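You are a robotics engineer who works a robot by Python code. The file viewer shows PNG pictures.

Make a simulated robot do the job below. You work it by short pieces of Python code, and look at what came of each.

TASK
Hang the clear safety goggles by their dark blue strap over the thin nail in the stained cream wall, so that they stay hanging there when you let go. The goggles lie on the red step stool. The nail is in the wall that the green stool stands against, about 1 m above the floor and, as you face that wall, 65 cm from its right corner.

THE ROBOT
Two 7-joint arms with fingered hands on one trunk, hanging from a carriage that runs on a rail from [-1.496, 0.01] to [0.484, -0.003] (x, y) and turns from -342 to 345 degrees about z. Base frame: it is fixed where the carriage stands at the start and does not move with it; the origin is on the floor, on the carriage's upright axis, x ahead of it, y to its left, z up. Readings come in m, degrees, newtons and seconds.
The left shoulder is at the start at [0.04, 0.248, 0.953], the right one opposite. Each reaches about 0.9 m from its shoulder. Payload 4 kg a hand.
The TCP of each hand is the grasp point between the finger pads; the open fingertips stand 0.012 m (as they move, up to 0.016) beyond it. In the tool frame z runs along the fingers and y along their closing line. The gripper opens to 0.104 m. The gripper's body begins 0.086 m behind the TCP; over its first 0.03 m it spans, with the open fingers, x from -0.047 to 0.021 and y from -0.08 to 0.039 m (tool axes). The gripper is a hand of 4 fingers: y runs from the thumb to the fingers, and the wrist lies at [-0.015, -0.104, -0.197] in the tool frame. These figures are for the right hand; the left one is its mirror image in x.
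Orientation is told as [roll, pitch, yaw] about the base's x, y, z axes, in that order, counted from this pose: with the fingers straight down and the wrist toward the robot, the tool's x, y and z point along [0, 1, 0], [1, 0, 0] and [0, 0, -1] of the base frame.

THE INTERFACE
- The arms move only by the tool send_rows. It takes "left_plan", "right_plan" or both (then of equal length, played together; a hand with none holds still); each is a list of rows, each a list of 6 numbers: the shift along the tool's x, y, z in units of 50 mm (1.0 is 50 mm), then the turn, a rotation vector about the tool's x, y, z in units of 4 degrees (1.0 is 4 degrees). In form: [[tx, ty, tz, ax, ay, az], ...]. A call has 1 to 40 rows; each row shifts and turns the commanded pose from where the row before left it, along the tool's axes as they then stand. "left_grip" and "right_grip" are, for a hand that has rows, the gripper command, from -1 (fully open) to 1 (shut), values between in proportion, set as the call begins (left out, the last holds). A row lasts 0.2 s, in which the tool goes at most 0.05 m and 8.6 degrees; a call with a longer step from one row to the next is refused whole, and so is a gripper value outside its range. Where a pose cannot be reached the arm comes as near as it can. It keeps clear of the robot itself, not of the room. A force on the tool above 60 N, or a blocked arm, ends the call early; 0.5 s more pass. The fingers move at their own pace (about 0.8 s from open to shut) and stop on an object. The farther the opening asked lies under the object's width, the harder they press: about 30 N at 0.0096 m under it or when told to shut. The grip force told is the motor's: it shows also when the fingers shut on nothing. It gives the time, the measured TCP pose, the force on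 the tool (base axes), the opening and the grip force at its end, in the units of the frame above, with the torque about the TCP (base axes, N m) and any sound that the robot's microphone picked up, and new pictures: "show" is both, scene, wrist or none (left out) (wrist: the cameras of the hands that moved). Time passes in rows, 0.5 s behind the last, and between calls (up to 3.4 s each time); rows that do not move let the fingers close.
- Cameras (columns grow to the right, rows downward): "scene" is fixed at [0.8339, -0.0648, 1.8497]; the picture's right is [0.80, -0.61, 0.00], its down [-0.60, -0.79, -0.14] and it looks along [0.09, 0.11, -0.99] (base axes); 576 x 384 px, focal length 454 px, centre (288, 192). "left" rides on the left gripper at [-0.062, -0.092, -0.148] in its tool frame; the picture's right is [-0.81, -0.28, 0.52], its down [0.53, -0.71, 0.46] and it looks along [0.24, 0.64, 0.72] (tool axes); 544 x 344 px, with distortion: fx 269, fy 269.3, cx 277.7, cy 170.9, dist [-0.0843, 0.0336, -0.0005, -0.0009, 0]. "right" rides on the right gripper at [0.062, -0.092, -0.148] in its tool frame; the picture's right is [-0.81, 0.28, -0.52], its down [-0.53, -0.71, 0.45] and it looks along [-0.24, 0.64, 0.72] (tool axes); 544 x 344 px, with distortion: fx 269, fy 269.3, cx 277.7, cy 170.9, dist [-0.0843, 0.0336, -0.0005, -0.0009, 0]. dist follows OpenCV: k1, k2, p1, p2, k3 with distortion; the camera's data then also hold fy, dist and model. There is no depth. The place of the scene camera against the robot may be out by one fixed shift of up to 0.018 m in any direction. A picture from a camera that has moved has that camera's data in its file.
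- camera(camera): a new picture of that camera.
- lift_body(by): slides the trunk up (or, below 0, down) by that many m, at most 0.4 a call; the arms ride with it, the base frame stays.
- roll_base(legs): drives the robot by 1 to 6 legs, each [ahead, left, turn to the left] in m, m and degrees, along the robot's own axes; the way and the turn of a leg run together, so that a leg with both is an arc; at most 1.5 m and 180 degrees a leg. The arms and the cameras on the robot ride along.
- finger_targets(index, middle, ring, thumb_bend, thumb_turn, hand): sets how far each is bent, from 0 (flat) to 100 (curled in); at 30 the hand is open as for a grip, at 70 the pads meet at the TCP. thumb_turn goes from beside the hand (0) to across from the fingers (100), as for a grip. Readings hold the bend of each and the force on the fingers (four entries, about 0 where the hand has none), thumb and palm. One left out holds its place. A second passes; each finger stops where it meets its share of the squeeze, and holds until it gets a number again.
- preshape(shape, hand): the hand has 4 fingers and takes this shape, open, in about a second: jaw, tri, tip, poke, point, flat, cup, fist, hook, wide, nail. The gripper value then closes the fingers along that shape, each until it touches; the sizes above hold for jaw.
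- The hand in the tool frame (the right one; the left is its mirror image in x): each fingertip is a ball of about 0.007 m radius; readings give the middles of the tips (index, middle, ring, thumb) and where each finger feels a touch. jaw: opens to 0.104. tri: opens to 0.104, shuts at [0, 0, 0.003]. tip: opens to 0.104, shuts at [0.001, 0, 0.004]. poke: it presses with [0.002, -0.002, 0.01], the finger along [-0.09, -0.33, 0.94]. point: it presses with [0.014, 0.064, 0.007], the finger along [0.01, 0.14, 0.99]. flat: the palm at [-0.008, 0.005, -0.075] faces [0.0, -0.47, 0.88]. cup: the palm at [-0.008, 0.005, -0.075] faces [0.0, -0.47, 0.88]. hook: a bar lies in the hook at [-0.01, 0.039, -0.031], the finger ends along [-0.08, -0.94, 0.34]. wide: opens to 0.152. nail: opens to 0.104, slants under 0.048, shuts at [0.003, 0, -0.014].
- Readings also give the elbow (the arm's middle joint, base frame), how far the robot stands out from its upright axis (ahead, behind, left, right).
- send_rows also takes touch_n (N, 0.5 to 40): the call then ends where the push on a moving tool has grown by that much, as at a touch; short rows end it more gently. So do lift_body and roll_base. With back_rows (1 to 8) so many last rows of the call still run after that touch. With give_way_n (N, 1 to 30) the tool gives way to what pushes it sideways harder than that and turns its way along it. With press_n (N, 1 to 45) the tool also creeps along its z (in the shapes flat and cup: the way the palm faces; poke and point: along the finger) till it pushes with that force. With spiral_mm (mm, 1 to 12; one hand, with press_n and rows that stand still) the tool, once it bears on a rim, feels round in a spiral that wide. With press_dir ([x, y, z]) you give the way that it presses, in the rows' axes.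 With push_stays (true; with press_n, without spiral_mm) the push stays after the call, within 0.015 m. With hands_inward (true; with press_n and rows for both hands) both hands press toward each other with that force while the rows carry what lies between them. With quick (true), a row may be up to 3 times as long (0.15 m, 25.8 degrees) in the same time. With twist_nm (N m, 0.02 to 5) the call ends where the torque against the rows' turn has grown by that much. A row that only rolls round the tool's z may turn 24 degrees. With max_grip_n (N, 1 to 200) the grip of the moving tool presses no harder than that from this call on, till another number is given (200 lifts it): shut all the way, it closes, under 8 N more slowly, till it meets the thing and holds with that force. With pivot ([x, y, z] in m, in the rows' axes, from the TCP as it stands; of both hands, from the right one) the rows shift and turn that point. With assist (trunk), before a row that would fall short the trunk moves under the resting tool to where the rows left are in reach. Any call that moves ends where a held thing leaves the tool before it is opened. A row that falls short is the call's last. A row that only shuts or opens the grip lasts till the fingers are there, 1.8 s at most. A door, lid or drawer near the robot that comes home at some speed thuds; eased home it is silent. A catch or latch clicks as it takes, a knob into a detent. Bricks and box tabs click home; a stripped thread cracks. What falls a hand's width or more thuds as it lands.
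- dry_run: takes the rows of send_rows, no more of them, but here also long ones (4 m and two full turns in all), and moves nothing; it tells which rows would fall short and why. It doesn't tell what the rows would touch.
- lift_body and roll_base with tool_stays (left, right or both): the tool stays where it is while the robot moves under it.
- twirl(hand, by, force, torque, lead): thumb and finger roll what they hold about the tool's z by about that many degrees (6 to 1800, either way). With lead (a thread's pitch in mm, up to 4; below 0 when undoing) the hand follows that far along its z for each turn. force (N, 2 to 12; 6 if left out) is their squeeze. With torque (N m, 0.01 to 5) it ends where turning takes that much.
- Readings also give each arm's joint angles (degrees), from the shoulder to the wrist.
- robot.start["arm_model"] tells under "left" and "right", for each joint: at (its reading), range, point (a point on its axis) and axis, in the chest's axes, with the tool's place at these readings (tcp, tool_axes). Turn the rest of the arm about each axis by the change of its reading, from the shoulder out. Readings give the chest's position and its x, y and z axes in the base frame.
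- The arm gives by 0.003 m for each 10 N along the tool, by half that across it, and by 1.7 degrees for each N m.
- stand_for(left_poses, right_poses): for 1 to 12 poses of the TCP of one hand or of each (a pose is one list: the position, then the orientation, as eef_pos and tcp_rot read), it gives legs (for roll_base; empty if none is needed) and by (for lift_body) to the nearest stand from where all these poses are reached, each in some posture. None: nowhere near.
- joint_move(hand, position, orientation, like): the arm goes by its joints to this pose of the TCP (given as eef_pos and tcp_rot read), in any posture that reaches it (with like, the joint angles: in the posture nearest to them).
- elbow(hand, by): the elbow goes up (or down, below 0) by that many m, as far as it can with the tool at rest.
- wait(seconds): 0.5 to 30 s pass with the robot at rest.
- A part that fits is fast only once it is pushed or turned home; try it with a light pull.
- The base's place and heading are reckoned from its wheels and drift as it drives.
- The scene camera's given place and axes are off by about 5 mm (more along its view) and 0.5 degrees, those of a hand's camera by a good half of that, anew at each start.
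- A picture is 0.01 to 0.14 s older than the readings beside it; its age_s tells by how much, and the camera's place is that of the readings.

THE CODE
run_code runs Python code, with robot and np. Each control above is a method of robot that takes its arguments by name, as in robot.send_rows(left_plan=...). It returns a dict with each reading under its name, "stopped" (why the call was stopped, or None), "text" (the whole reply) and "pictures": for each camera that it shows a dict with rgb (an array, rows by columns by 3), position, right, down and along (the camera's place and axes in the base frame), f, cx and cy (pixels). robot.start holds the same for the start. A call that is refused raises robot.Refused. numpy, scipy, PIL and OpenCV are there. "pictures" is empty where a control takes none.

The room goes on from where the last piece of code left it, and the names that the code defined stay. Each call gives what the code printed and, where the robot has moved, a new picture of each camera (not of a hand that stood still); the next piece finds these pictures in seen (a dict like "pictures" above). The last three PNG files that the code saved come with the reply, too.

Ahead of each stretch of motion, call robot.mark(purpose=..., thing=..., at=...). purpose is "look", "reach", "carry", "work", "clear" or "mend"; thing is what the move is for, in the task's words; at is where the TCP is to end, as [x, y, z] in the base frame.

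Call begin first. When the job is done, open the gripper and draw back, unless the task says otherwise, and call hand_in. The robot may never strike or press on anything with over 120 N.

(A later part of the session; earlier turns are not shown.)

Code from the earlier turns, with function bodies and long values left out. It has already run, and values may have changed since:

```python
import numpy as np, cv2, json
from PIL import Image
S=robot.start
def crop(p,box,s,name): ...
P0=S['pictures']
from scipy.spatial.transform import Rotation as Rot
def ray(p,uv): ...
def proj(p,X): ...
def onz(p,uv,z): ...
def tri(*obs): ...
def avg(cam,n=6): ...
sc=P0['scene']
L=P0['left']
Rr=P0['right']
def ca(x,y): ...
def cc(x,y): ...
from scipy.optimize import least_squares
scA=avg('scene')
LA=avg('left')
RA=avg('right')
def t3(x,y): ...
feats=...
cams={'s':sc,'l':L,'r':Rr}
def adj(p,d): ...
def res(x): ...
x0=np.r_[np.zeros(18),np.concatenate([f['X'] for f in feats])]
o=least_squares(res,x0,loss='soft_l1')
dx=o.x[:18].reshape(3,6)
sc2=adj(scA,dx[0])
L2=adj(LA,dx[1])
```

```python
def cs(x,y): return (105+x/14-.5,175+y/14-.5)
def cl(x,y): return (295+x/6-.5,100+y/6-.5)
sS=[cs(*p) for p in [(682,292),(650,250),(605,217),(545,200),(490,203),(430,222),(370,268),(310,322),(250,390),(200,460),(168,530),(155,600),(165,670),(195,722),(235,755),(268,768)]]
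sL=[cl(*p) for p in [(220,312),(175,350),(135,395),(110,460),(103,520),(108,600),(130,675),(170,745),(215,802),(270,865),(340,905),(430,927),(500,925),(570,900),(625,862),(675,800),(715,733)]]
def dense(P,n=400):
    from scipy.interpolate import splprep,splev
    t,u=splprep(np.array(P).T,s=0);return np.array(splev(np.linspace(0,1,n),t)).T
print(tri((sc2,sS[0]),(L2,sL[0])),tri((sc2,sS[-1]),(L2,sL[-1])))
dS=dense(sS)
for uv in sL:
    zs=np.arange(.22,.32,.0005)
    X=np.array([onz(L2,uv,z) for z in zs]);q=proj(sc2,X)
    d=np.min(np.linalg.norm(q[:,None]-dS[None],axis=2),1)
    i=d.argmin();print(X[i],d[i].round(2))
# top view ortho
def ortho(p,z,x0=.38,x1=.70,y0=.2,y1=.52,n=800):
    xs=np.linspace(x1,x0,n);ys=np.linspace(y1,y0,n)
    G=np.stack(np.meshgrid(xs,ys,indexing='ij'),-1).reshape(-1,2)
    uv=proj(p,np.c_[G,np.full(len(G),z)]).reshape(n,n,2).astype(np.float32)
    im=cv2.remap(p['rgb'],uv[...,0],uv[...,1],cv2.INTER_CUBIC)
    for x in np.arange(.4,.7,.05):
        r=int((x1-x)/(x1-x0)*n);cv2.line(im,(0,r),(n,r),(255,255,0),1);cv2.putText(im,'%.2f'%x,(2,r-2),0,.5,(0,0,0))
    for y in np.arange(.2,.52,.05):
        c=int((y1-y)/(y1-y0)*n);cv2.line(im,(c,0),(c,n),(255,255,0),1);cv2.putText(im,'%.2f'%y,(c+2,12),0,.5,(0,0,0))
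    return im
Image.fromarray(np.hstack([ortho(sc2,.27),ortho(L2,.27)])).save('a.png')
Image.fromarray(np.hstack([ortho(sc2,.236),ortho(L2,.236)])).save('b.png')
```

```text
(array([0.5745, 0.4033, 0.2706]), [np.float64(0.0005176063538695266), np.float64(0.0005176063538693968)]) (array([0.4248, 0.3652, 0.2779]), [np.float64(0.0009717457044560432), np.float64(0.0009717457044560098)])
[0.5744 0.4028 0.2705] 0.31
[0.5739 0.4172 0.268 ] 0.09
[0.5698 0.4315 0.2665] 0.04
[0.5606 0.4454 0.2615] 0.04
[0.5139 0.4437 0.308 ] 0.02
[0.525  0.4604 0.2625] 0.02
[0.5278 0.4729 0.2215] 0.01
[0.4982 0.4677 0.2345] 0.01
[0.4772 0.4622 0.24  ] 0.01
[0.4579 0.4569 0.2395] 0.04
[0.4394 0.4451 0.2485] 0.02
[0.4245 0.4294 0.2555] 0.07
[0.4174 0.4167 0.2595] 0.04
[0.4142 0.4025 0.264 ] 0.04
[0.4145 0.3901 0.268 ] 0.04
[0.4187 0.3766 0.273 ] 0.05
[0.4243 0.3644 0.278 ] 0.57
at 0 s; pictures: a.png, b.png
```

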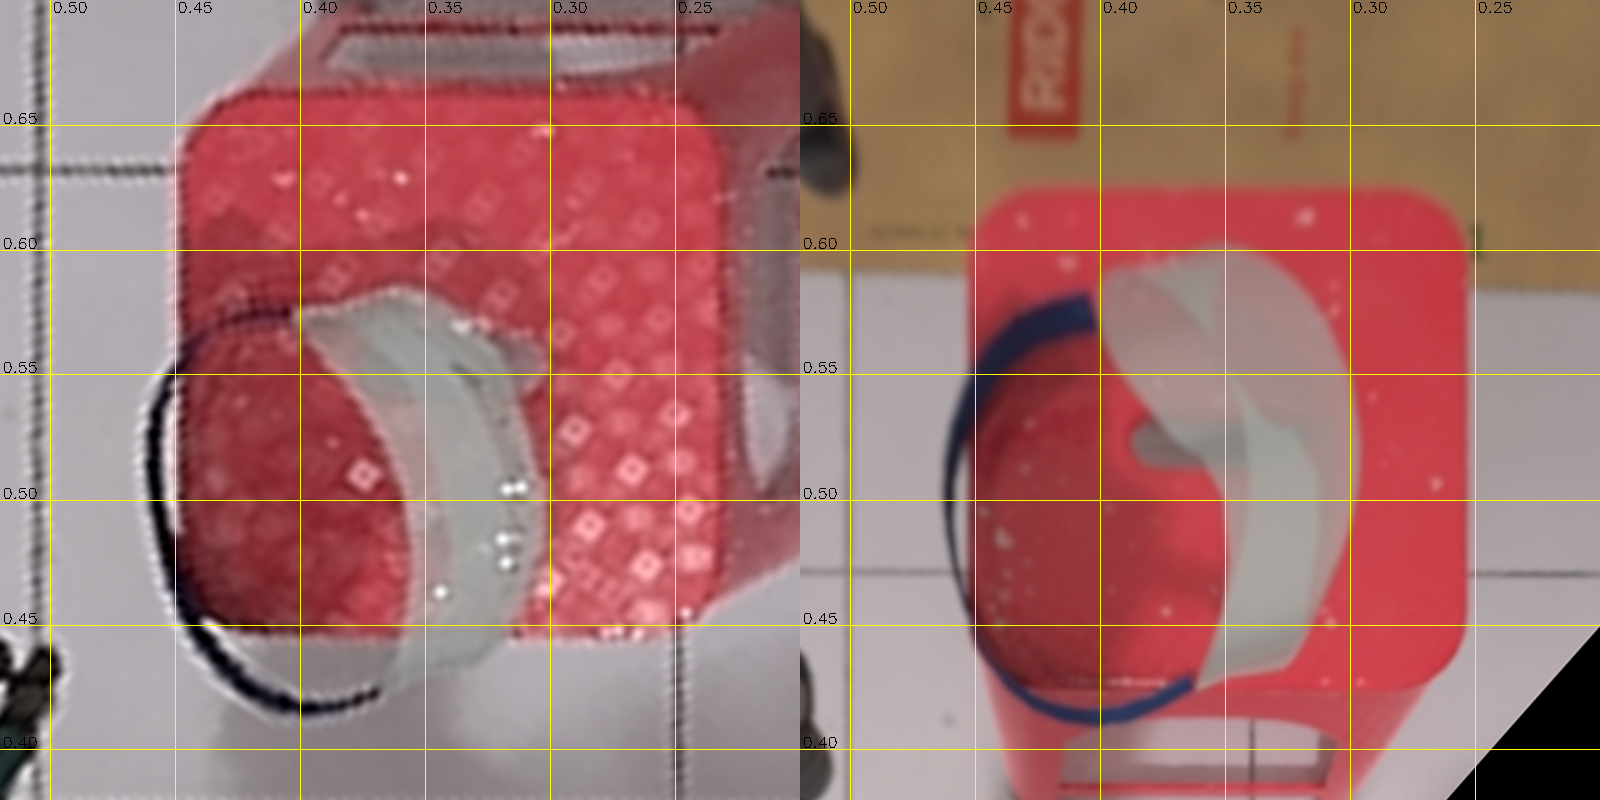

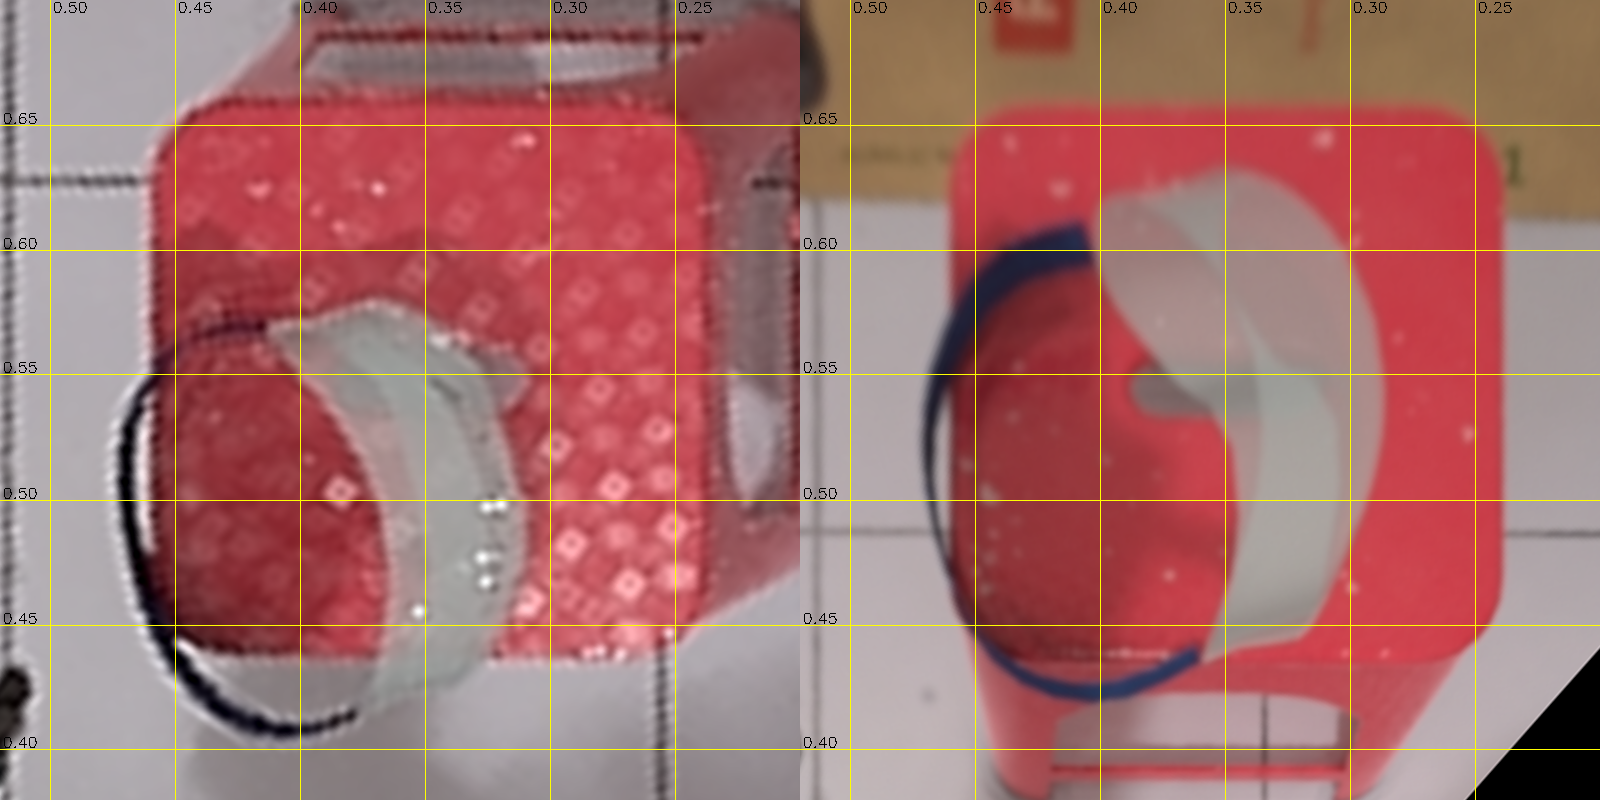

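```python
E1=np.array([0.5745,0.4033,0.2706]);E2=np.array([0.4248,0.3652,0.2779]);M=(E1+E2)/2;u=(E1-E2)/np.linalg.norm(E1-E2)
def match(pl,ptsL,ps,ptsS,z0=.22,z1=.34):
    dS=dense(ptsS);out=[]
    for uv in ptsL:
        zs=np.arange(z0,z1,.0005)
        X=np.array([onz(pl,uv,z) for z in zs]);q=proj(ps,X)
        d=np.min(np.linalg.norm(q[:,None]-dS[None],axis=2),1);i=d.argmin();out.append(X[i]);print(X[i],d[i].round(2),'u',((X[i]-M)@u).round(3))
    return np.array(out)
innerL=[cl(*p) for p in [(215,265),(260,228),(340,220),(420,235),(500,265),(570,315),(630,400),(680,520),(715,650),(735,735)]]
innerS=[cs(*p) for p in [(682,300),(655,375),(628,465),(590,550),(530,630),(450,700),(370,742),(280,770)]]
print('inner');I=match(L2,innerL,sc2,innerS,.26,.33)
def symm(p,pts,z0=.24,z1=.35):
    d=dense(pts)
    for uv in pts:
        zs=np.arange(z0,z1,.0005);X=np.array([onz(p,uv,z) for z in zs]);Xm=X-2*np.outer((X-M)@u,u)
        q=proj(p,Xm);e=np.min(np.linalg.norm(q[:,None]-d[None],axis=2),1);i=e.argmin();print(X[i],e[i].round(2),'u',((X[i]-M)@u).round(3))
outerL=[cl(*p) for p in [(320,155),(350,130),(420,100),(500,93),(600,118),(700,175),(790,275),(850,420),(885,560)]]
print('outer');symm(L2,outerL)
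print('inner');symm(L2,innerL)
def onplane(p,uv,P,n):
    o,d=ray(p,uv);return o+d*((P-o)@n)/(d@n)
for nm,p,pts in [('outer',L2,outerL),('inner',L2,innerL),('strapL',L2,sL),('strapS',sc2,sS),('innerS',sc2,innerS)]:
    print(nm);print(np.array([onplane(p,uv,M,u) for uv in pts]))
AM=S['arm_model']
def fk(hand,q):
    m=AM[hand];R=np.eye(3);t=np.zeros(3);pts=[]
    for i in range(7):
        a=np.array(m['axis'][i]);a/=np.linalg.norm(a);p=np.array(m['point'][i]);pts.append(R@p+t)
        Ri=Rot.from_rotvec(a*np.radians(q[i]-m['at'][i])).as_matrix()
        t=R@(p-Ri@p)+t;R=R@Ri
    return R@np.array(m['tcp'])+t,R@np.array(m['tool_axes']).T,np.array(pts)
R0=np.array([[0,1,0],[1,0,0],[0,0,-1.]]).T
def rpy2R(r): return Rot.from_euler('xyz',r,degrees=True).as_matrix()@R0
def R2rpy(R): return Rot.from_matrix(R@R0.T).as_euler('xyz',degrees=True)
pick=[0.512,0.335,0.285,0,0,104];hang=[1.285,-0.11,0.88,0,-90,0]
for poses in ([pick],[hang],[pick,hang]):
    print(robot.stand_for(right_poses=poses)['text'])
```

```text
inner
[0.5752 0.3973 0.2855] 0.05 u 0.076
[0.5645 0.3838 0.3005] 0.05 u 0.061
[0.5489 0.3688 0.3065] 0.03 u 0.042
[0.5328 0.3574 0.308 ] 0.02 u 0.024
[0.514  0.3488 0.3105] 0.04 u 0.003
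[0.495  0.3444 0.3115] 0.04 u -0.016
[0.4748 0.3449 0.308 ] 0.06 u -0.035
[0.4512 0.3503 0.3045] 0.01 u -0.057
[0.4311 0.3576 0.2955] 0.5 u -0.074
[0.4239 0.3613 0.273 ] 1.28 u -0.079
outer
[0.5867 0.3625 0.285 ] 0.18 u 0.078
[0.5806 0.3544 0.2935] 0.2 u 0.07
[0.5678 0.3396 0.3035] 0.11 u 0.054
[0.5524 0.3269 0.309 ] 0.12 u 0.035
[0.5306 0.3161 0.3115] 0.06 u 0.011
[0.5057 0.3099 0.3125] 0.06 u -0.014
[0.4779 0.3102 0.3115] 0.08 u -0.041
[0.4517 0.3173 0.304 ] 0.09 u -0.064
[0.4326 0.3249 0.2895] 1.68 u -0.08
inner
[0.5765 0.3973 0.284 ] 0.02 u 0.077
[0.5662 0.3838 0.2985] 0.18 u 0.063
[0.551  0.3686 0.304 ] 0.03 u 0.044
[0.5087 0.3606 0.3395] 0.08 u -0.0
[0.5108 0.3494 0.315 ] 0.05 u 0.0
[0.5115 0.3406 0.2855] 0.06 u 0.0
[0.4751 0.3448 0.3075] 0.13 u -0.035
[0.4503 0.3505 0.3065] 0.15 u -0.058
[0.4311 0.3576 0.2955] 0.08 u -0.074
[0.4201 0.3622 0.2845] 3.94 u -0.083
outer
[[0.5083 0.3693 0.3737]
 [0.5099 0.3628 0.373 ]
 [0.5129 0.3498 0.3662]
 [0.5157 0.3362 0.3528]
 [0.5186 0.3201 0.3273]
 [0.5209 0.3037 0.29  ]
 [0.5219 0.2891 0.2346]
 [0.52   0.2817 0.1567]
 [0.5162 0.2795 0.0675]]
inner
[[0.502  0.3938 0.372 ]
 [0.5044 0.3842 0.3709]
 [0.5069 0.3718 0.358 ]
 [0.5089 0.3606 0.3394]
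 [0.5105 0.3495 0.3154]
 [0.5113 0.3406 0.2857]
 [0.5106 0.3355 0.2435]
 [0.5077 0.335  0.1825]
 [0.5029 0.3394 0.1063]
 [0.4988 0.3438 0.0455]]
strapL
[[0.5005 0.3977 0.3623]
 [0.498  0.4076 0.3633]
 [0.4954 0.4177 0.3619]
 [0.4923 0.4283 0.3538]
 [0.4897 0.4364 0.3428]
 [0.4863 0.4462 0.3238]
 [0.4832 0.454  0.3001]
 [0.4803 0.4594 0.27  ]
 [0.478  0.4626 0.2384]
 [0.4751 0.4659 0.1962]
 [0.4738 0.4624 0.1508]
 [0.4741 0.4506 0.0973]
 [0.4761 0.4357 0.0608]
 [0.4803 0.4146 0.0359]
 [0.4852 0.3937 0.0279]
 [0.4918 0.37   0.039 ]
 [0.498  0.3494 0.0584]]
strapS
[[ 0.227   1.0402 -1.8942]
 [ 0.1917  1.1377 -2.1092]
 [ 0.1893  1.1566 -2.0587]
 [ 0.2329  1.0614 -1.6616]
 [ 0.2895  0.928  -1.1967]
 [ 0.3507  0.78   -0.7144]
 [ 0.4123  0.6272 -0.25  ]
 [ 0.4584  0.512   0.0945]
 [ 0.4959  0.4174  0.37  ]
 [ 0.5224  0.35    0.5612]
 [ 0.541   0.3015  0.6909]
 [ 0.5547  0.2649  0.7807]
 [ 0.5649  0.2364  0.8404]
 [ 0.5703  0.2197  0.8646]
 [ 0.5724  0.2117  0.8644]
 [ 0.5721  0.2103  0.8518]]
innerS
[[ 0.2402  1.0072 -1.7951]
 [ 0.3544  0.728  -0.9105]
 [ 0.4327  0.5357 -0.3073]
 [ 0.4834  0.4126  0.0901]
 [ 0.5202  0.3254  0.389 ]
 [ 0.5463  0.2652  0.6098]
 [ 0.561   0.2328  0.7427]
 [ 0.5716  0.2108  0.8447]]
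legs: [[0.15, -0.001, 0.0], [0.0, 0.0, 90.0]]
by: 0.0
legs: [[0.4807, -0.0034, 0.0], [0.0, 0.0, 15.0]]
by: 0.0
legs: [[0.3697, -0.0026, 0.0], [0.0, 0.0, 90.0]]
by: 0.0
at 0 s; pictures: scene
```

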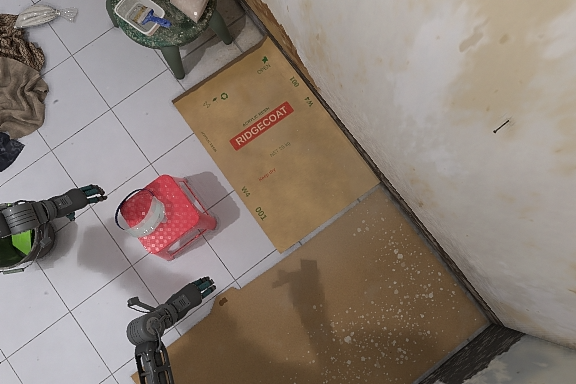

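```python
crop(scA,(0,170,110,290),8,'a.png')
for z in (0,.15,.25,.35): print(z,onz(sc2,(15,240),z),onz(sc2,(55,238),z),onz(sc2,(13,270),z))
def ik(hand,P,R,chest,hd,q0,w=0.002):
    Rb=Rot.from_euler('z',hd,degrees=True).as_matrix();p=Rb.T@(np.array(P)-chest);Rl=Rb.T@R
    rg=np.array(AM[hand]['range']);mid=rg.mean(1);half=(rg[:,1]-rg[:,0])/2
    def f(q):
        t,Rt,_=fk(hand,q);return np.r_[(t-p)*10,Rot.from_matrix(Rt@Rl.T).as_rotvec()*2,w*(q-q0)/30,w*3*((q-mid)/half)**3]
    o=least_squares(f,np.clip(q0,rg[:,0]+1,rg[:,1]-1),bounds=(rg[:,0],rg[:,1]));t,Rt,pts=fk(hand,o.x)
    return o.x,np.linalg.norm(t-p),(Rb@pts[3])+chest
q0=np.array(S['right_joint angles'])
for x,hd in [(.15,40),(.15,55),(.25,45),(.3,45),(.35,45),(.35,55),(.4,45),(.48,45),(.48,55),(.48,30),(.48,10)]:
    c=np.array([x,0,.953]);a=ik('right',pick[:3],rpy2R(pick[3:]),c,hd,q0);b=ik('right',hang[:3],rpy2R(hang[3:]),c,hd,q0)
    Rb=Rot.from_euler('z',hd,degrees=True)
    print(x,hd,'pick',a[0].round(),round(a[1],3),'hang',b[0].round(),round(b[1],3),b[2].round(2),'L',(Rb.apply([.4136,.45,0])+[x,0,0])[:2].round(2),'R',(Rb.apply([.53,.033,0])+[x,0,0])[:2].round(2))
```

```text
0 [-0.0245  0.6757  0.    ] [0.1104 0.583  0.    ] [-0.0961  0.5781  0.    ]
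0.15 [0.0444 0.616  0.15  ] [0.1685 0.5309 0.15  ] [-0.0213  0.5263  0.15  ]
0.25 [0.0904 0.5763 0.25  ] [0.2072 0.4961 0.25  ] [0.0285 0.4918 0.25  ]
0.35 [0.1364 0.5365 0.35  ] [0.2459 0.4613 0.35  ] [0.0783 0.4573 0.35  ]
0.15 40 pick [ 33.   5. -67.  41.  71. -28. -49.] 0.0 hang [ 73.  41. -60.  10. -99. -37. 166.] 0.068 [ 0.66 -0.15  0.89] L [0.18 0.61] R [0.53 0.37]
0.15 55 pick [  54.   24. -117.   62.   16.   -5.   61.] 0.0 hang [ 64.  59. -65.  11. -88. -42. 172.] 0.038 [ 0.69 -0.12  0.88] L [0.02 0.6 ] R [0.43 0.45]
0.25 45 pick [  47.   10. -111.   60.   30.  -14.   37.] 0.0 hang [ 68.  61. -88.  38. -63. -59. 157.] 0.0 [ 0.77 -0.22  0.89] L [0.22 0.61] R [0.6 0.4]
0.3 45 pick [  41.    9. -104.   63.   22.  -20.   38.] 0.0 hang [ 58.  73. -76.  62. -61. -65. 145.] 0.0 [ 0.79 -0.28  0.89] L [0.27 0.61] R [0.65 0.4 ]
0.35 45 pick [  37.    6. -102.   63.   15.  -25.   41.] 0.0 hang [ 52.  81. -73.  78. -57. -71. 139.] 0.0 [ 0.83 -0.32  0.91] L [0.32 0.61] R [0.7 0.4]
0.35 55 pick [ 35.  15. -98.  71.   5. -29.  52.] 0.0 hang [ 49.  96. -82.  85. -49. -79. 146.] 0.0 [ 0.84 -0.3   0.96] L [0.22 0.6 ] R [0.63 0.45]
0.4 45 pick [  33.    2. -100.   62.    9.  -29.   43.] 0.0 hang [ 49.  87. -75.  92. -54. -78. 135.] 0.0 [ 0.86 -0.35  0.93] L [0.37 0.61] R [0.75 0.4 ]
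0.48 45 pick [ 26.  -6. -99.  58.   1. -32.  47.] 0.0 hang [ 50.  95. -81. 109. -53. -88. 131.] 0.0 [ 0.92 -0.38  0.96] L [0.45 0.61] R [0.83 0.4 ]
0.48 55 pick [ 27.   1. -97.  64.  -4. -37.  58.] 0.0 hang [ 55. 110. -94. 114. -51. -94. 137.] 0.0 [ 0.93 -0.35  1.  ] L [0.35 0.6 ] R [0.76 0.45]
0.48 30 pick [  23.  -17. -101.   47.   11.  -27.   26.] 0.0 hang [ 52.  71. -71.  99. -61. -76. 122.] 0.0 [ 0.88 -0.4   0.88] L [0.61 0.6 ] R [0.92 0.29]
0.48 10 pick [  8. -23. -90.  40.  20. -25. -16.] 0.011 hang [ 67.  38. -83.  78. -64. -67. 125.] 0.0 [ 0.84 -0.37  0.85] L [0.81 0.51] R [1.   0.12]
at 0 s; pictures: a.png
```

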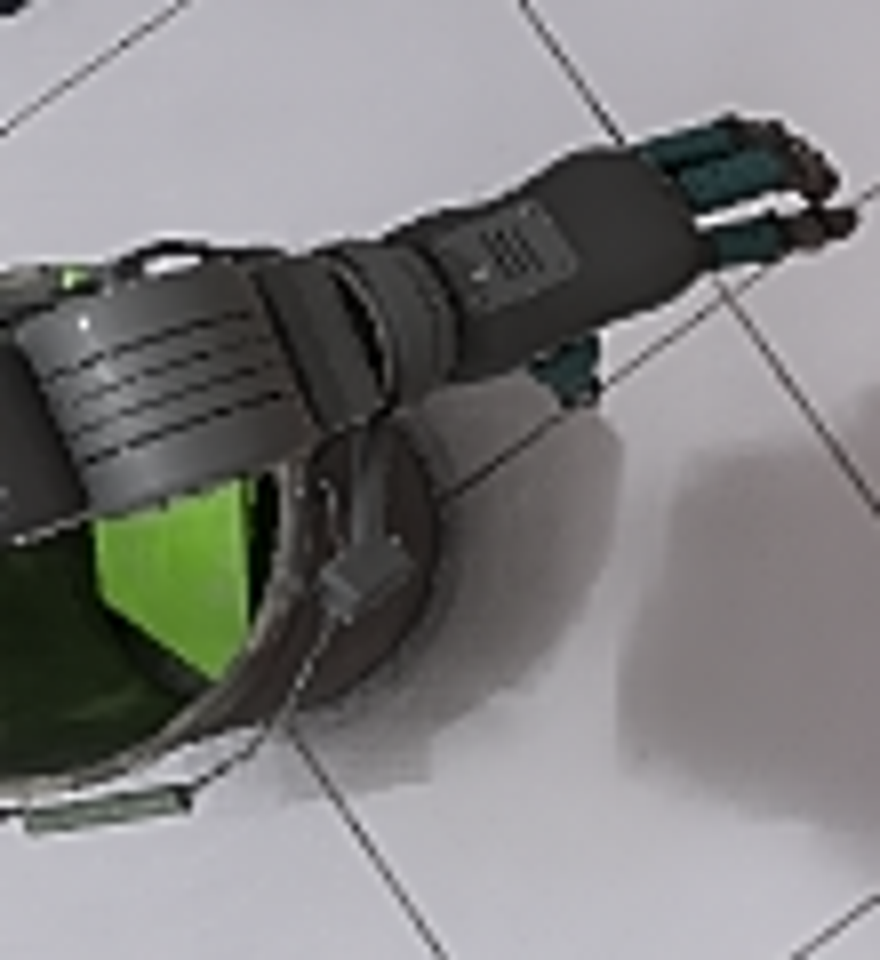

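```python
robot.mark(purpose="reach",thing="clear safety goggles",at=[0.68,0.39,0.479])
r=robot.roll_base(legs=[[0.32,-0.002,0.0],[0,0,44]])
print(r['text'])
```

```text
time_s: 4.4
left_eef_pos: [0.3071, 0.6082, 0.4377]
left_tcp_rot: [0.1, -0.1, 44.9]
left_wrist_force: [0.9, 0.6, 0.1]
left_ft_torque: [0.01, 0.03, -0.02]
left_gripper_width: 0.1035
left_gripper_force: 0.0
left_shape: jaw
left_bend: [30.0, 30.0, 30.0, 30.0, 97.0]
left_finger forces: [0.1, 0.1, 0.1, 0.0, 0.0, 0.1]
left_fingertips: [[-0.0062, 0.0578, 0.0024], [0.0109, 0.0588, 0.004], [0.0283, 0.0601, 0.0003], [-0.0002, -0.0586, 0.0025]]
left_joint angles: [-25.5, 53.9, -1.8, 102.9, 36.5, -35.4, 20.0]
left_elbow: [-0.0394, 0.3474, 0.7654]
right_eef_pos: [0.6844, 0.3944, 0.4785]
right_tcp_rot: [-0.1, 0.0, 45.0]
right_wrist_force: [0.8, 0.0, 0.5]
right_ft_torque: [-0.02, 0.02, 0.04]
right_gripper_width: 0.1036
right_gripper_force: 0.1
right_shape: jaw
right_bend: [30.0, 30.0, 30.0, 30.0, 97.0]
right_finger forces: [0.0, 0.0, 0.1, 0.0, 0.0, 0.0]
right_fingertips: [[0.0065, 0.0585, 0.003], [-0.0116, 0.0598, 0.0037], [-0.028, 0.059, 0.0001], [0.0006, -0.0591, 0.002]]
right_joint angles: [48.9, 14.3, -83.4, 84.0, 14.2, -71.7, 78.8]
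right_elbow: [0.7409, -0.0127, 0.7456]
trunk travel left (down, up): [-0.075, 0.688]
robot x, y, heading: [0.3311, -0.0016, 45.0]
stands out: [0.606, 0.094, 0.585, 0.367]
chest position: [0.3311, -0.0018, 0.9524]
chest axes: [[0.7089, 0.7053, 0.0002], [-0.7053, 0.7089, -0.0003], [-0.0003, 0.0001, 1.0]]
at 4 s; pictures: scene, right, left
```

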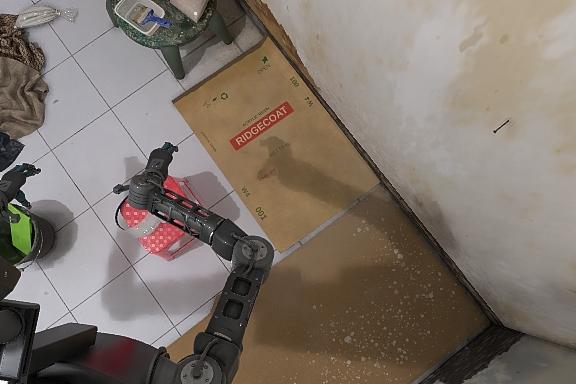

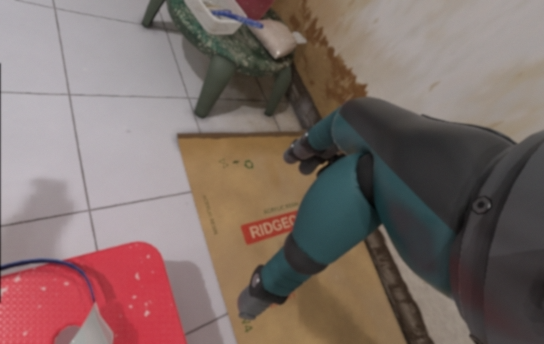

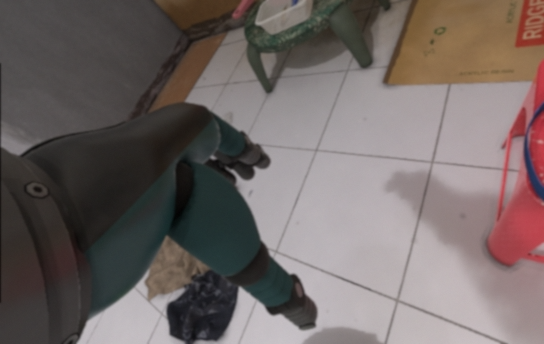

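```python
last=r
def pose(r,h='right'): return np.array(r[h+'_eef_pos']),rpy2R(r[h+'_tcp_rot'])
Rst=pose(S)[1]
dR_tool=np.r_[Rst.T@dx[2,:3],Rst.T@dx[2,3:]]
def fixR(p,Rt): return adj(p,np.r_[Rt@dR_tool[:3],Rt@dR_tool[3:]])
pR1=fixR(seen['right'],pose(r)[1])
for X in [(1.0173,0.6502,.0046),(.6,.6,0),(.6,.9,0),(.9203,.4796,.004),(.9167,.4286,.004),E1,(.6449,.3104,.2366)]:
    print(X,proj(pR1,np.array(X)))
im=cv2.resize(pR1['rgb'],None,fx=3,fy=3,interpolation=cv2.INTER_CUBIC)
for X in [(1.0173,0.6502,.0046),(.6,.6,0),(.6,.9,0),(.9203,.4796,.004),(.9167,.4286,.004),E1]:
    c=(proj(pR1,np.array(X))[0]+.5)*3;cv2.circle(im,tuple(int(v) for v in c),4,(255,255,0),1)
Image.fromarray(im).save('a.png')
from scipy.spatial.transform import Slerp
def rows_from(P,Rs):
    rows=[]
    for i in range(1,len(P)):
        rows.append(list(Rs[i-1].T@(P[i]-P[i-1])/.05)+list(np.degrees(Rot.from_matrix(Rs[i-1].T@Rs[i]).as_rotvec())/4))
    return [[float(v) for v in r] for r in rows]
def bez(C,s):
    C=[np.array(c,float) for c in C]
    while len(C)>1: C=[(1-s)*a+s*b for a,b in zip(C[:-1],C[1:])]
    return C[0]
def ease(n,k=.6):
    t=np.linspace(0,1,n+1);return (1-k)*t+k*(3*t**2-2*t**3)
def path(P0_,R0_,ctrl,R1,n,k=.6):
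    s=ease(n,k);P=[bez([P0_]+list(ctrl),a) for a in s]
    Rs=Slerp([0,1],Rot.from_matrix([R0_,R1]))(np.clip(s,0,1)).as_matrix()
    return P,Rs
def chk(rows):
    a=np.array(rows);print(len(a),'max step',np.linalg.norm(a[:,:3],axis=1).max()*.05,'max turn',np.linalg.norm(a[:,3:],axis=1).max()*4)
def brief(r,h='right'):
    for k in ['stopped','time_s']+[h+'_'+a for a in['eef_pos','tcp_rot','wrist_force','ft_torque','gripper_width','gripper_force','bend','finger forces','fingertips','joint angles','elbow']]+['chest position']: print(k,r.get(k))
p,Rc=pose(r)
Rg=rpy2R([0,0,104])
P,Rs=path(p,Rc,[(0.55,0.345,0.46),(0.511,0.330,0.365)],Rg,10)
rows=rows_from(P,Rs);chk(rows)
print(robot.dry_run(right_plan=rows+[[0,0,1.45,0,0,0]])['text'])
```

```text
(1.0173, 0.6502, 0.0046) [[250.8034 163.5642]]
(0.6, 0.6, 0) [[ 91.5698 209.2935]]
(0.6, 0.9, 0) [[70.6771 93.8539]]
(0.9203, 0.4796, 0.004) [[242.8745 224.9856]]
(0.9167, 0.4286, 0.004) [[248.565  243.8959]]
[0.5745 0.4033 0.2706] [[ 95.8037 299.2056]]
(0.6449, 0.3104, 0.2366) [[179.4953 354.5819]]
10 max step 0.02904646450664149 max turn 7.599209933239481
every row is in reach
right fingertips at the last pose, as now bent (base frame): [[0.49, 0.385, 0.29], [0.506, 0.39, 0.289], [0.522, 0.394, 0.293], [0.523, 0.273, 0.29]]
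at 4 s; pictures: scene, a.png
```

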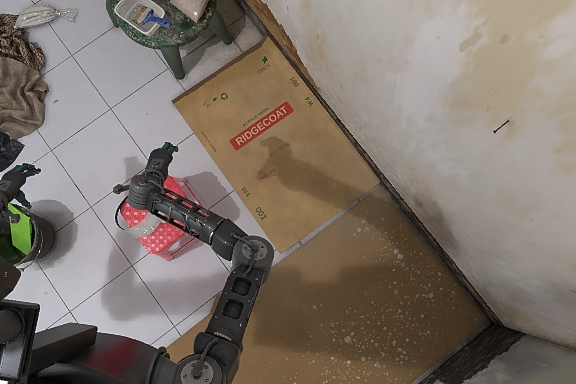

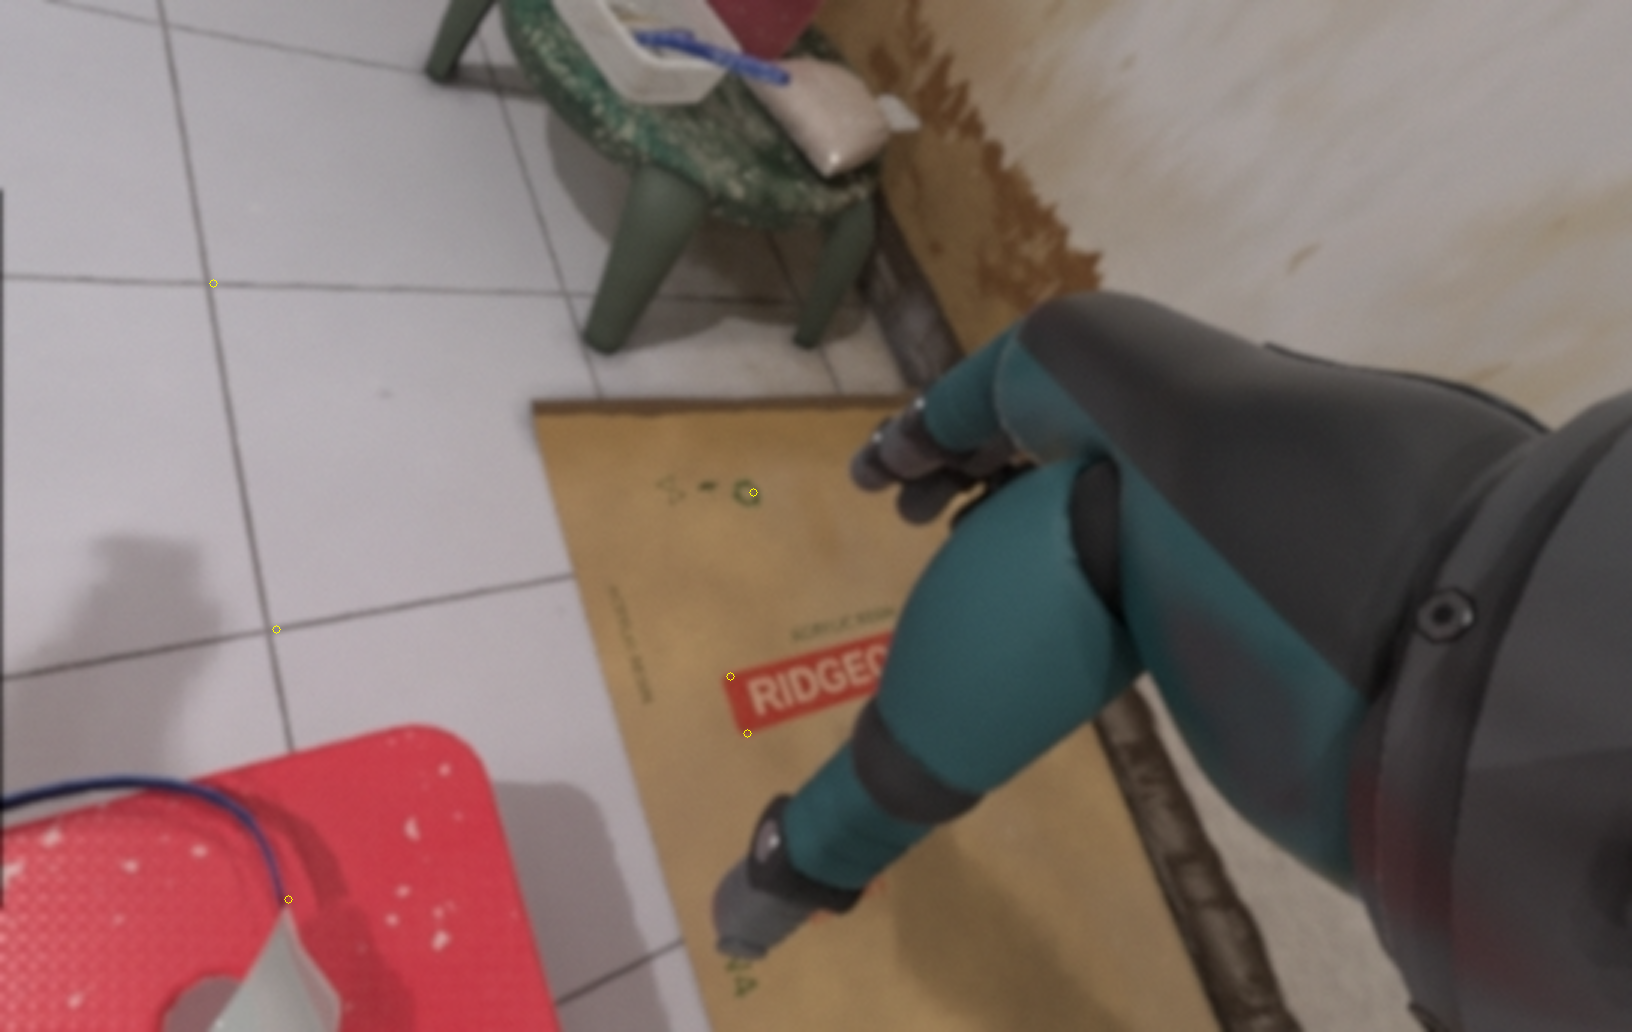

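```python
robot.mark(purpose="reach",thing="clear safety goggles",at=[0.511,0.330,0.365])
r=robot.send_rows(right_plan=rows,right_grip=-0.6);brief(r)
```

```text
stopped None
time_s 6.8
right_eef_pos [0.5057, 0.3308, 0.3645]
right_tcp_rot [0.0, 0.1, 103.9]
right_wrist_force [0.1, 0.8, 0.2]
right_ft_torque [0.01, -0.04, -0.03]
right_gripper_width 0.0837
right_gripper_force 0.1
right_bend [38.0, 38.0, 38.0, 38.0, 98.0]
right_finger forces [0.0, 0.1, 0.0, 0.1, 0.0, 0.0]
right_fingertips [[0.0058, 0.0491, 0.0039], [-0.0107, 0.0494, 0.0038], [-0.0268, 0.0489, 0.0002], [-0.0001, -0.0507, 0.0031]]
right_joint angles [47.7, 13.1, -105.7, 83.1, 19.1, -34.5, 46.3]
right_elbow [0.7311, -0.0183, 0.7276]
chest position [0.3308, -0.0022, 0.9532]
at 7 s; pictures: scene, right
```

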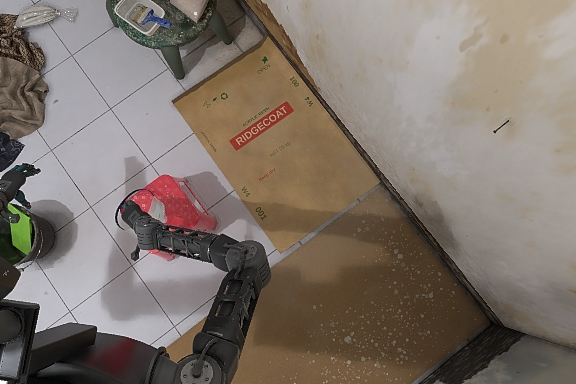

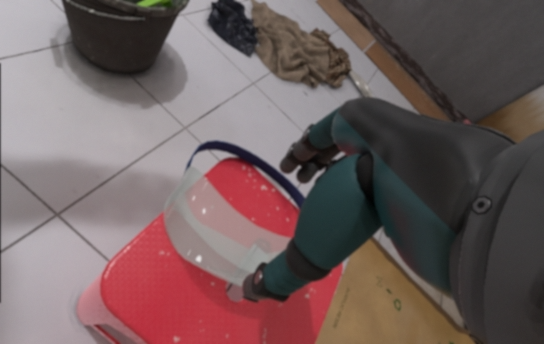

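```python
pR2=fixR(avg('right',4),pose(r)[1]);print(pR2['position'],pose(r)[0]+pose(r)[1]@[.062,-.092,-.148])
OUT=np.array([[0.5867,0.3625,0.285],[0.5806,0.3544,0.2935],[0.5678,0.3396,0.3035],[0.5524,0.3269,0.309],[0.5306,0.3161,0.3115],[0.5057,0.3099,0.3125],[0.4779,0.3102,0.3115],[0.4517,0.3173,0.304]])
STR=np.array([[0.5744,0.4028,0.2705],[0.5739,0.4172,0.268],[0.5698,0.4315,0.2665],[0.5606,0.4454,0.2615],[0.4772,0.4622,0.24],[0.4579,0.4569,0.2395],[0.4394,0.4451,0.2485],[0.4245,0.4294,0.2555],[0.4174,0.4167,0.2595],[0.4142,0.4025,0.264],[0.4145,0.3901,0.268],[0.4187,0.3766,0.273],E2])
def over(p,sets,box,s,name):
    im=np.array(Image.fromarray(p['rgb']).crop(box).resize(((box[2]-box[0])*s,(box[3]-box[1])*s),Image.BICUBIC))
    for X,col in sets:
        for c in (proj(p,np.array(X))+.5-box[:2])*s: cv2.circle(im,(int(c[0]),int(c[1])),4,col,1)
    Image.fromarray(im).save(name)
over(pR2,[(I,(255,255,0)),(OUT,(0,255,0)),(STR,(0,255,255)),([(.6449,.3104,.2366),(0.527,0.2524,0.2362)],(0,0,255))],(140,120,340,320),5,'a.png')
over(pR2,[],(140,120,340,320),5,'b.png')
```

```text
[0.4663 0.2257 0.5133] [0.4676 0.2269 0.5127]
at 7 s; pictures: a.png, b.png
```

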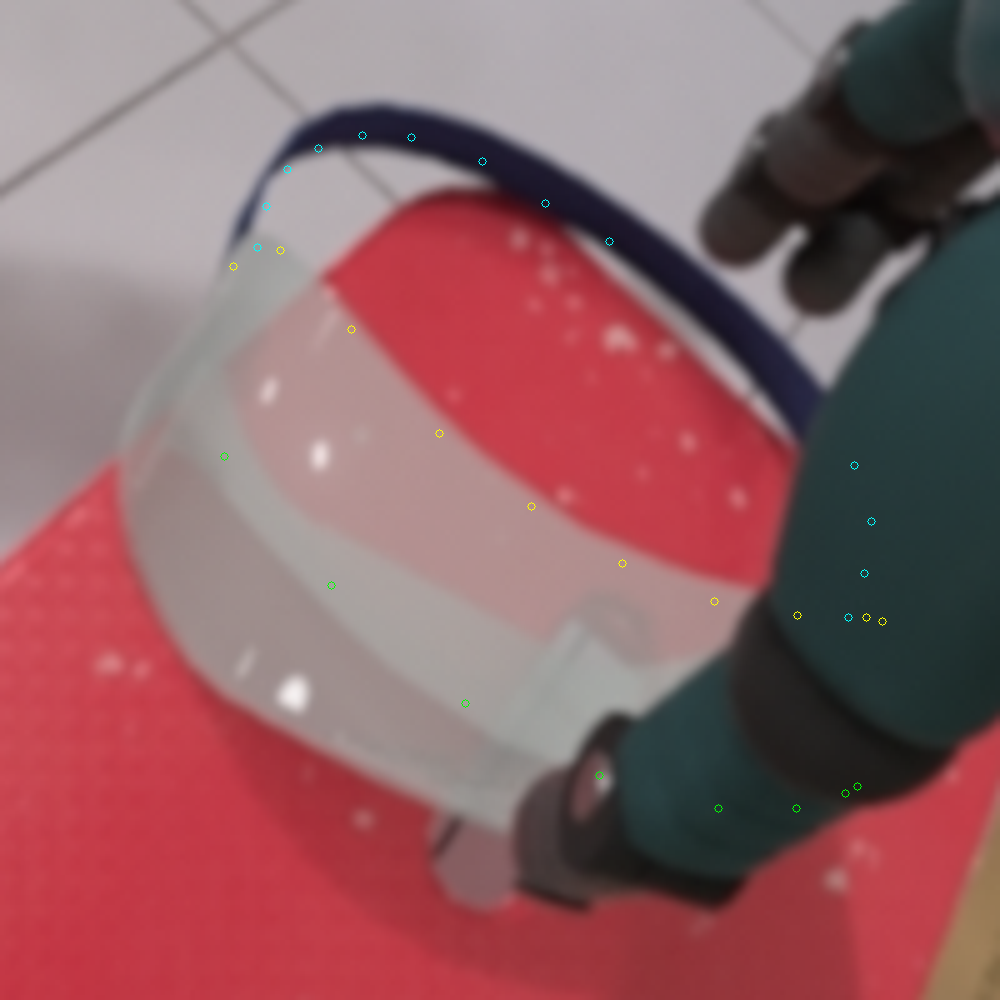

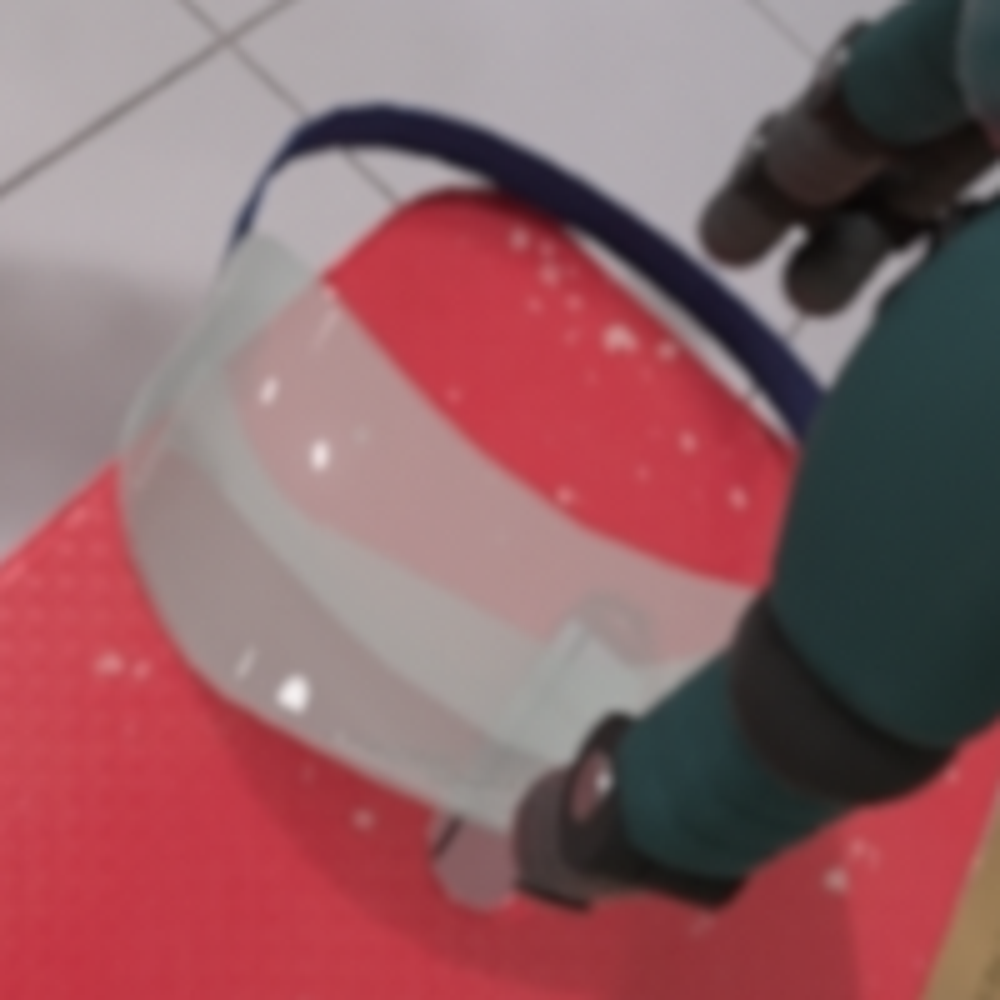

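```python
p,Rc=pose(r)
G=np.array([0.5085,0.3310,0.293])
robot.mark(purpose="reach",thing="clear safety goggles",at=G.tolist())
P,Rs=path(p,Rc,[G],Rc,5)
rows=rows_from(P,Rs);chk(rows)
r=robot.send_rows(right_plan=rows,show='wrist');brief(r)
pR3=fixR(r['pictures']['right'],pose(r)[1])
if r['stopped'] is None and np.linalg.norm(r['right_wrist_force'])<3:
    r=robot.send_rows(right_plan=[[0]*6]*4,right_grip=1,max_grip_n=10);brief(r)
crop(pR3,(100,80,380,344),4,'a.png')
pR4=fixR(avg('right',3),pose(r)[1]);crop(pR4,(100,80,380,344),4,'b.png')
```

```text
5 max step 0.01843258955515481 max turn 0.0
stopped None
time_s 8.1
right_eef_pos [0.5102, 0.3319, 0.2925]
right_tcp_rot [0.1, 0.1, 103.8]
right_wrist_force [0.5, 0.0, -0.6]
right_ft_torque [-0.01, 0.01, 0.07]
right_gripper_width 0.0837
right_gripper_force 0.1
right_bend [38.0, 38.0, 38.0, 38.0, 98.0]
right_finger forces [0.1, 0.0, 0.0, 0.1, 0.1, 0.1]
right_fingertips [[0.0058, 0.0491, 0.0039], [-0.0107, 0.0494, 0.0038], [-0.0268, 0.0489, 0.0002], [-0.0001, -0.0507, 0.0031]]
right_joint angles [41.6, 7.2, -106.5, 65.9, 15.8, -24.2, 46.2]
right_elbow [0.6899, -0.0089, 0.7049]
chest position [0.331, -0.0022, 0.9529]
stopped None
time_s 10.6
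right_eef_pos [0.5103, 0.3314, 0.2926]
right_tcp_rot [0.1, 0.1, 103.8]
right_wrist_force [-0.7, -0.8, 0.4]
right_ft_torque [0.02, 0.06, -0.01]
right_gripper_width 0.0383
right_gripper_force 7.0
right_bend [59.0, 58.0, 53.0, 54.0, 100.0]
right_finger forces [3.9, 2.2, 0.1, 0.0, 6.4, 0.0]
right_fingertips [[0.0058, 0.022, 0.0037], [-0.0104, 0.0225, 0.0045], [-0.0273, 0.0299, 0.001], [0.0001, -0.0334, 0.0034]]
right_joint angles [41.5, 7.2, -106.5, 66.0, 15.7, -24.3, 46.2]
right_elbow [0.6899, -0.0089, 0.7049]
chest position [0.3311, -0.0024, 0.9529]
at 11 s; pictures: scene, right, a.png, b.png
```

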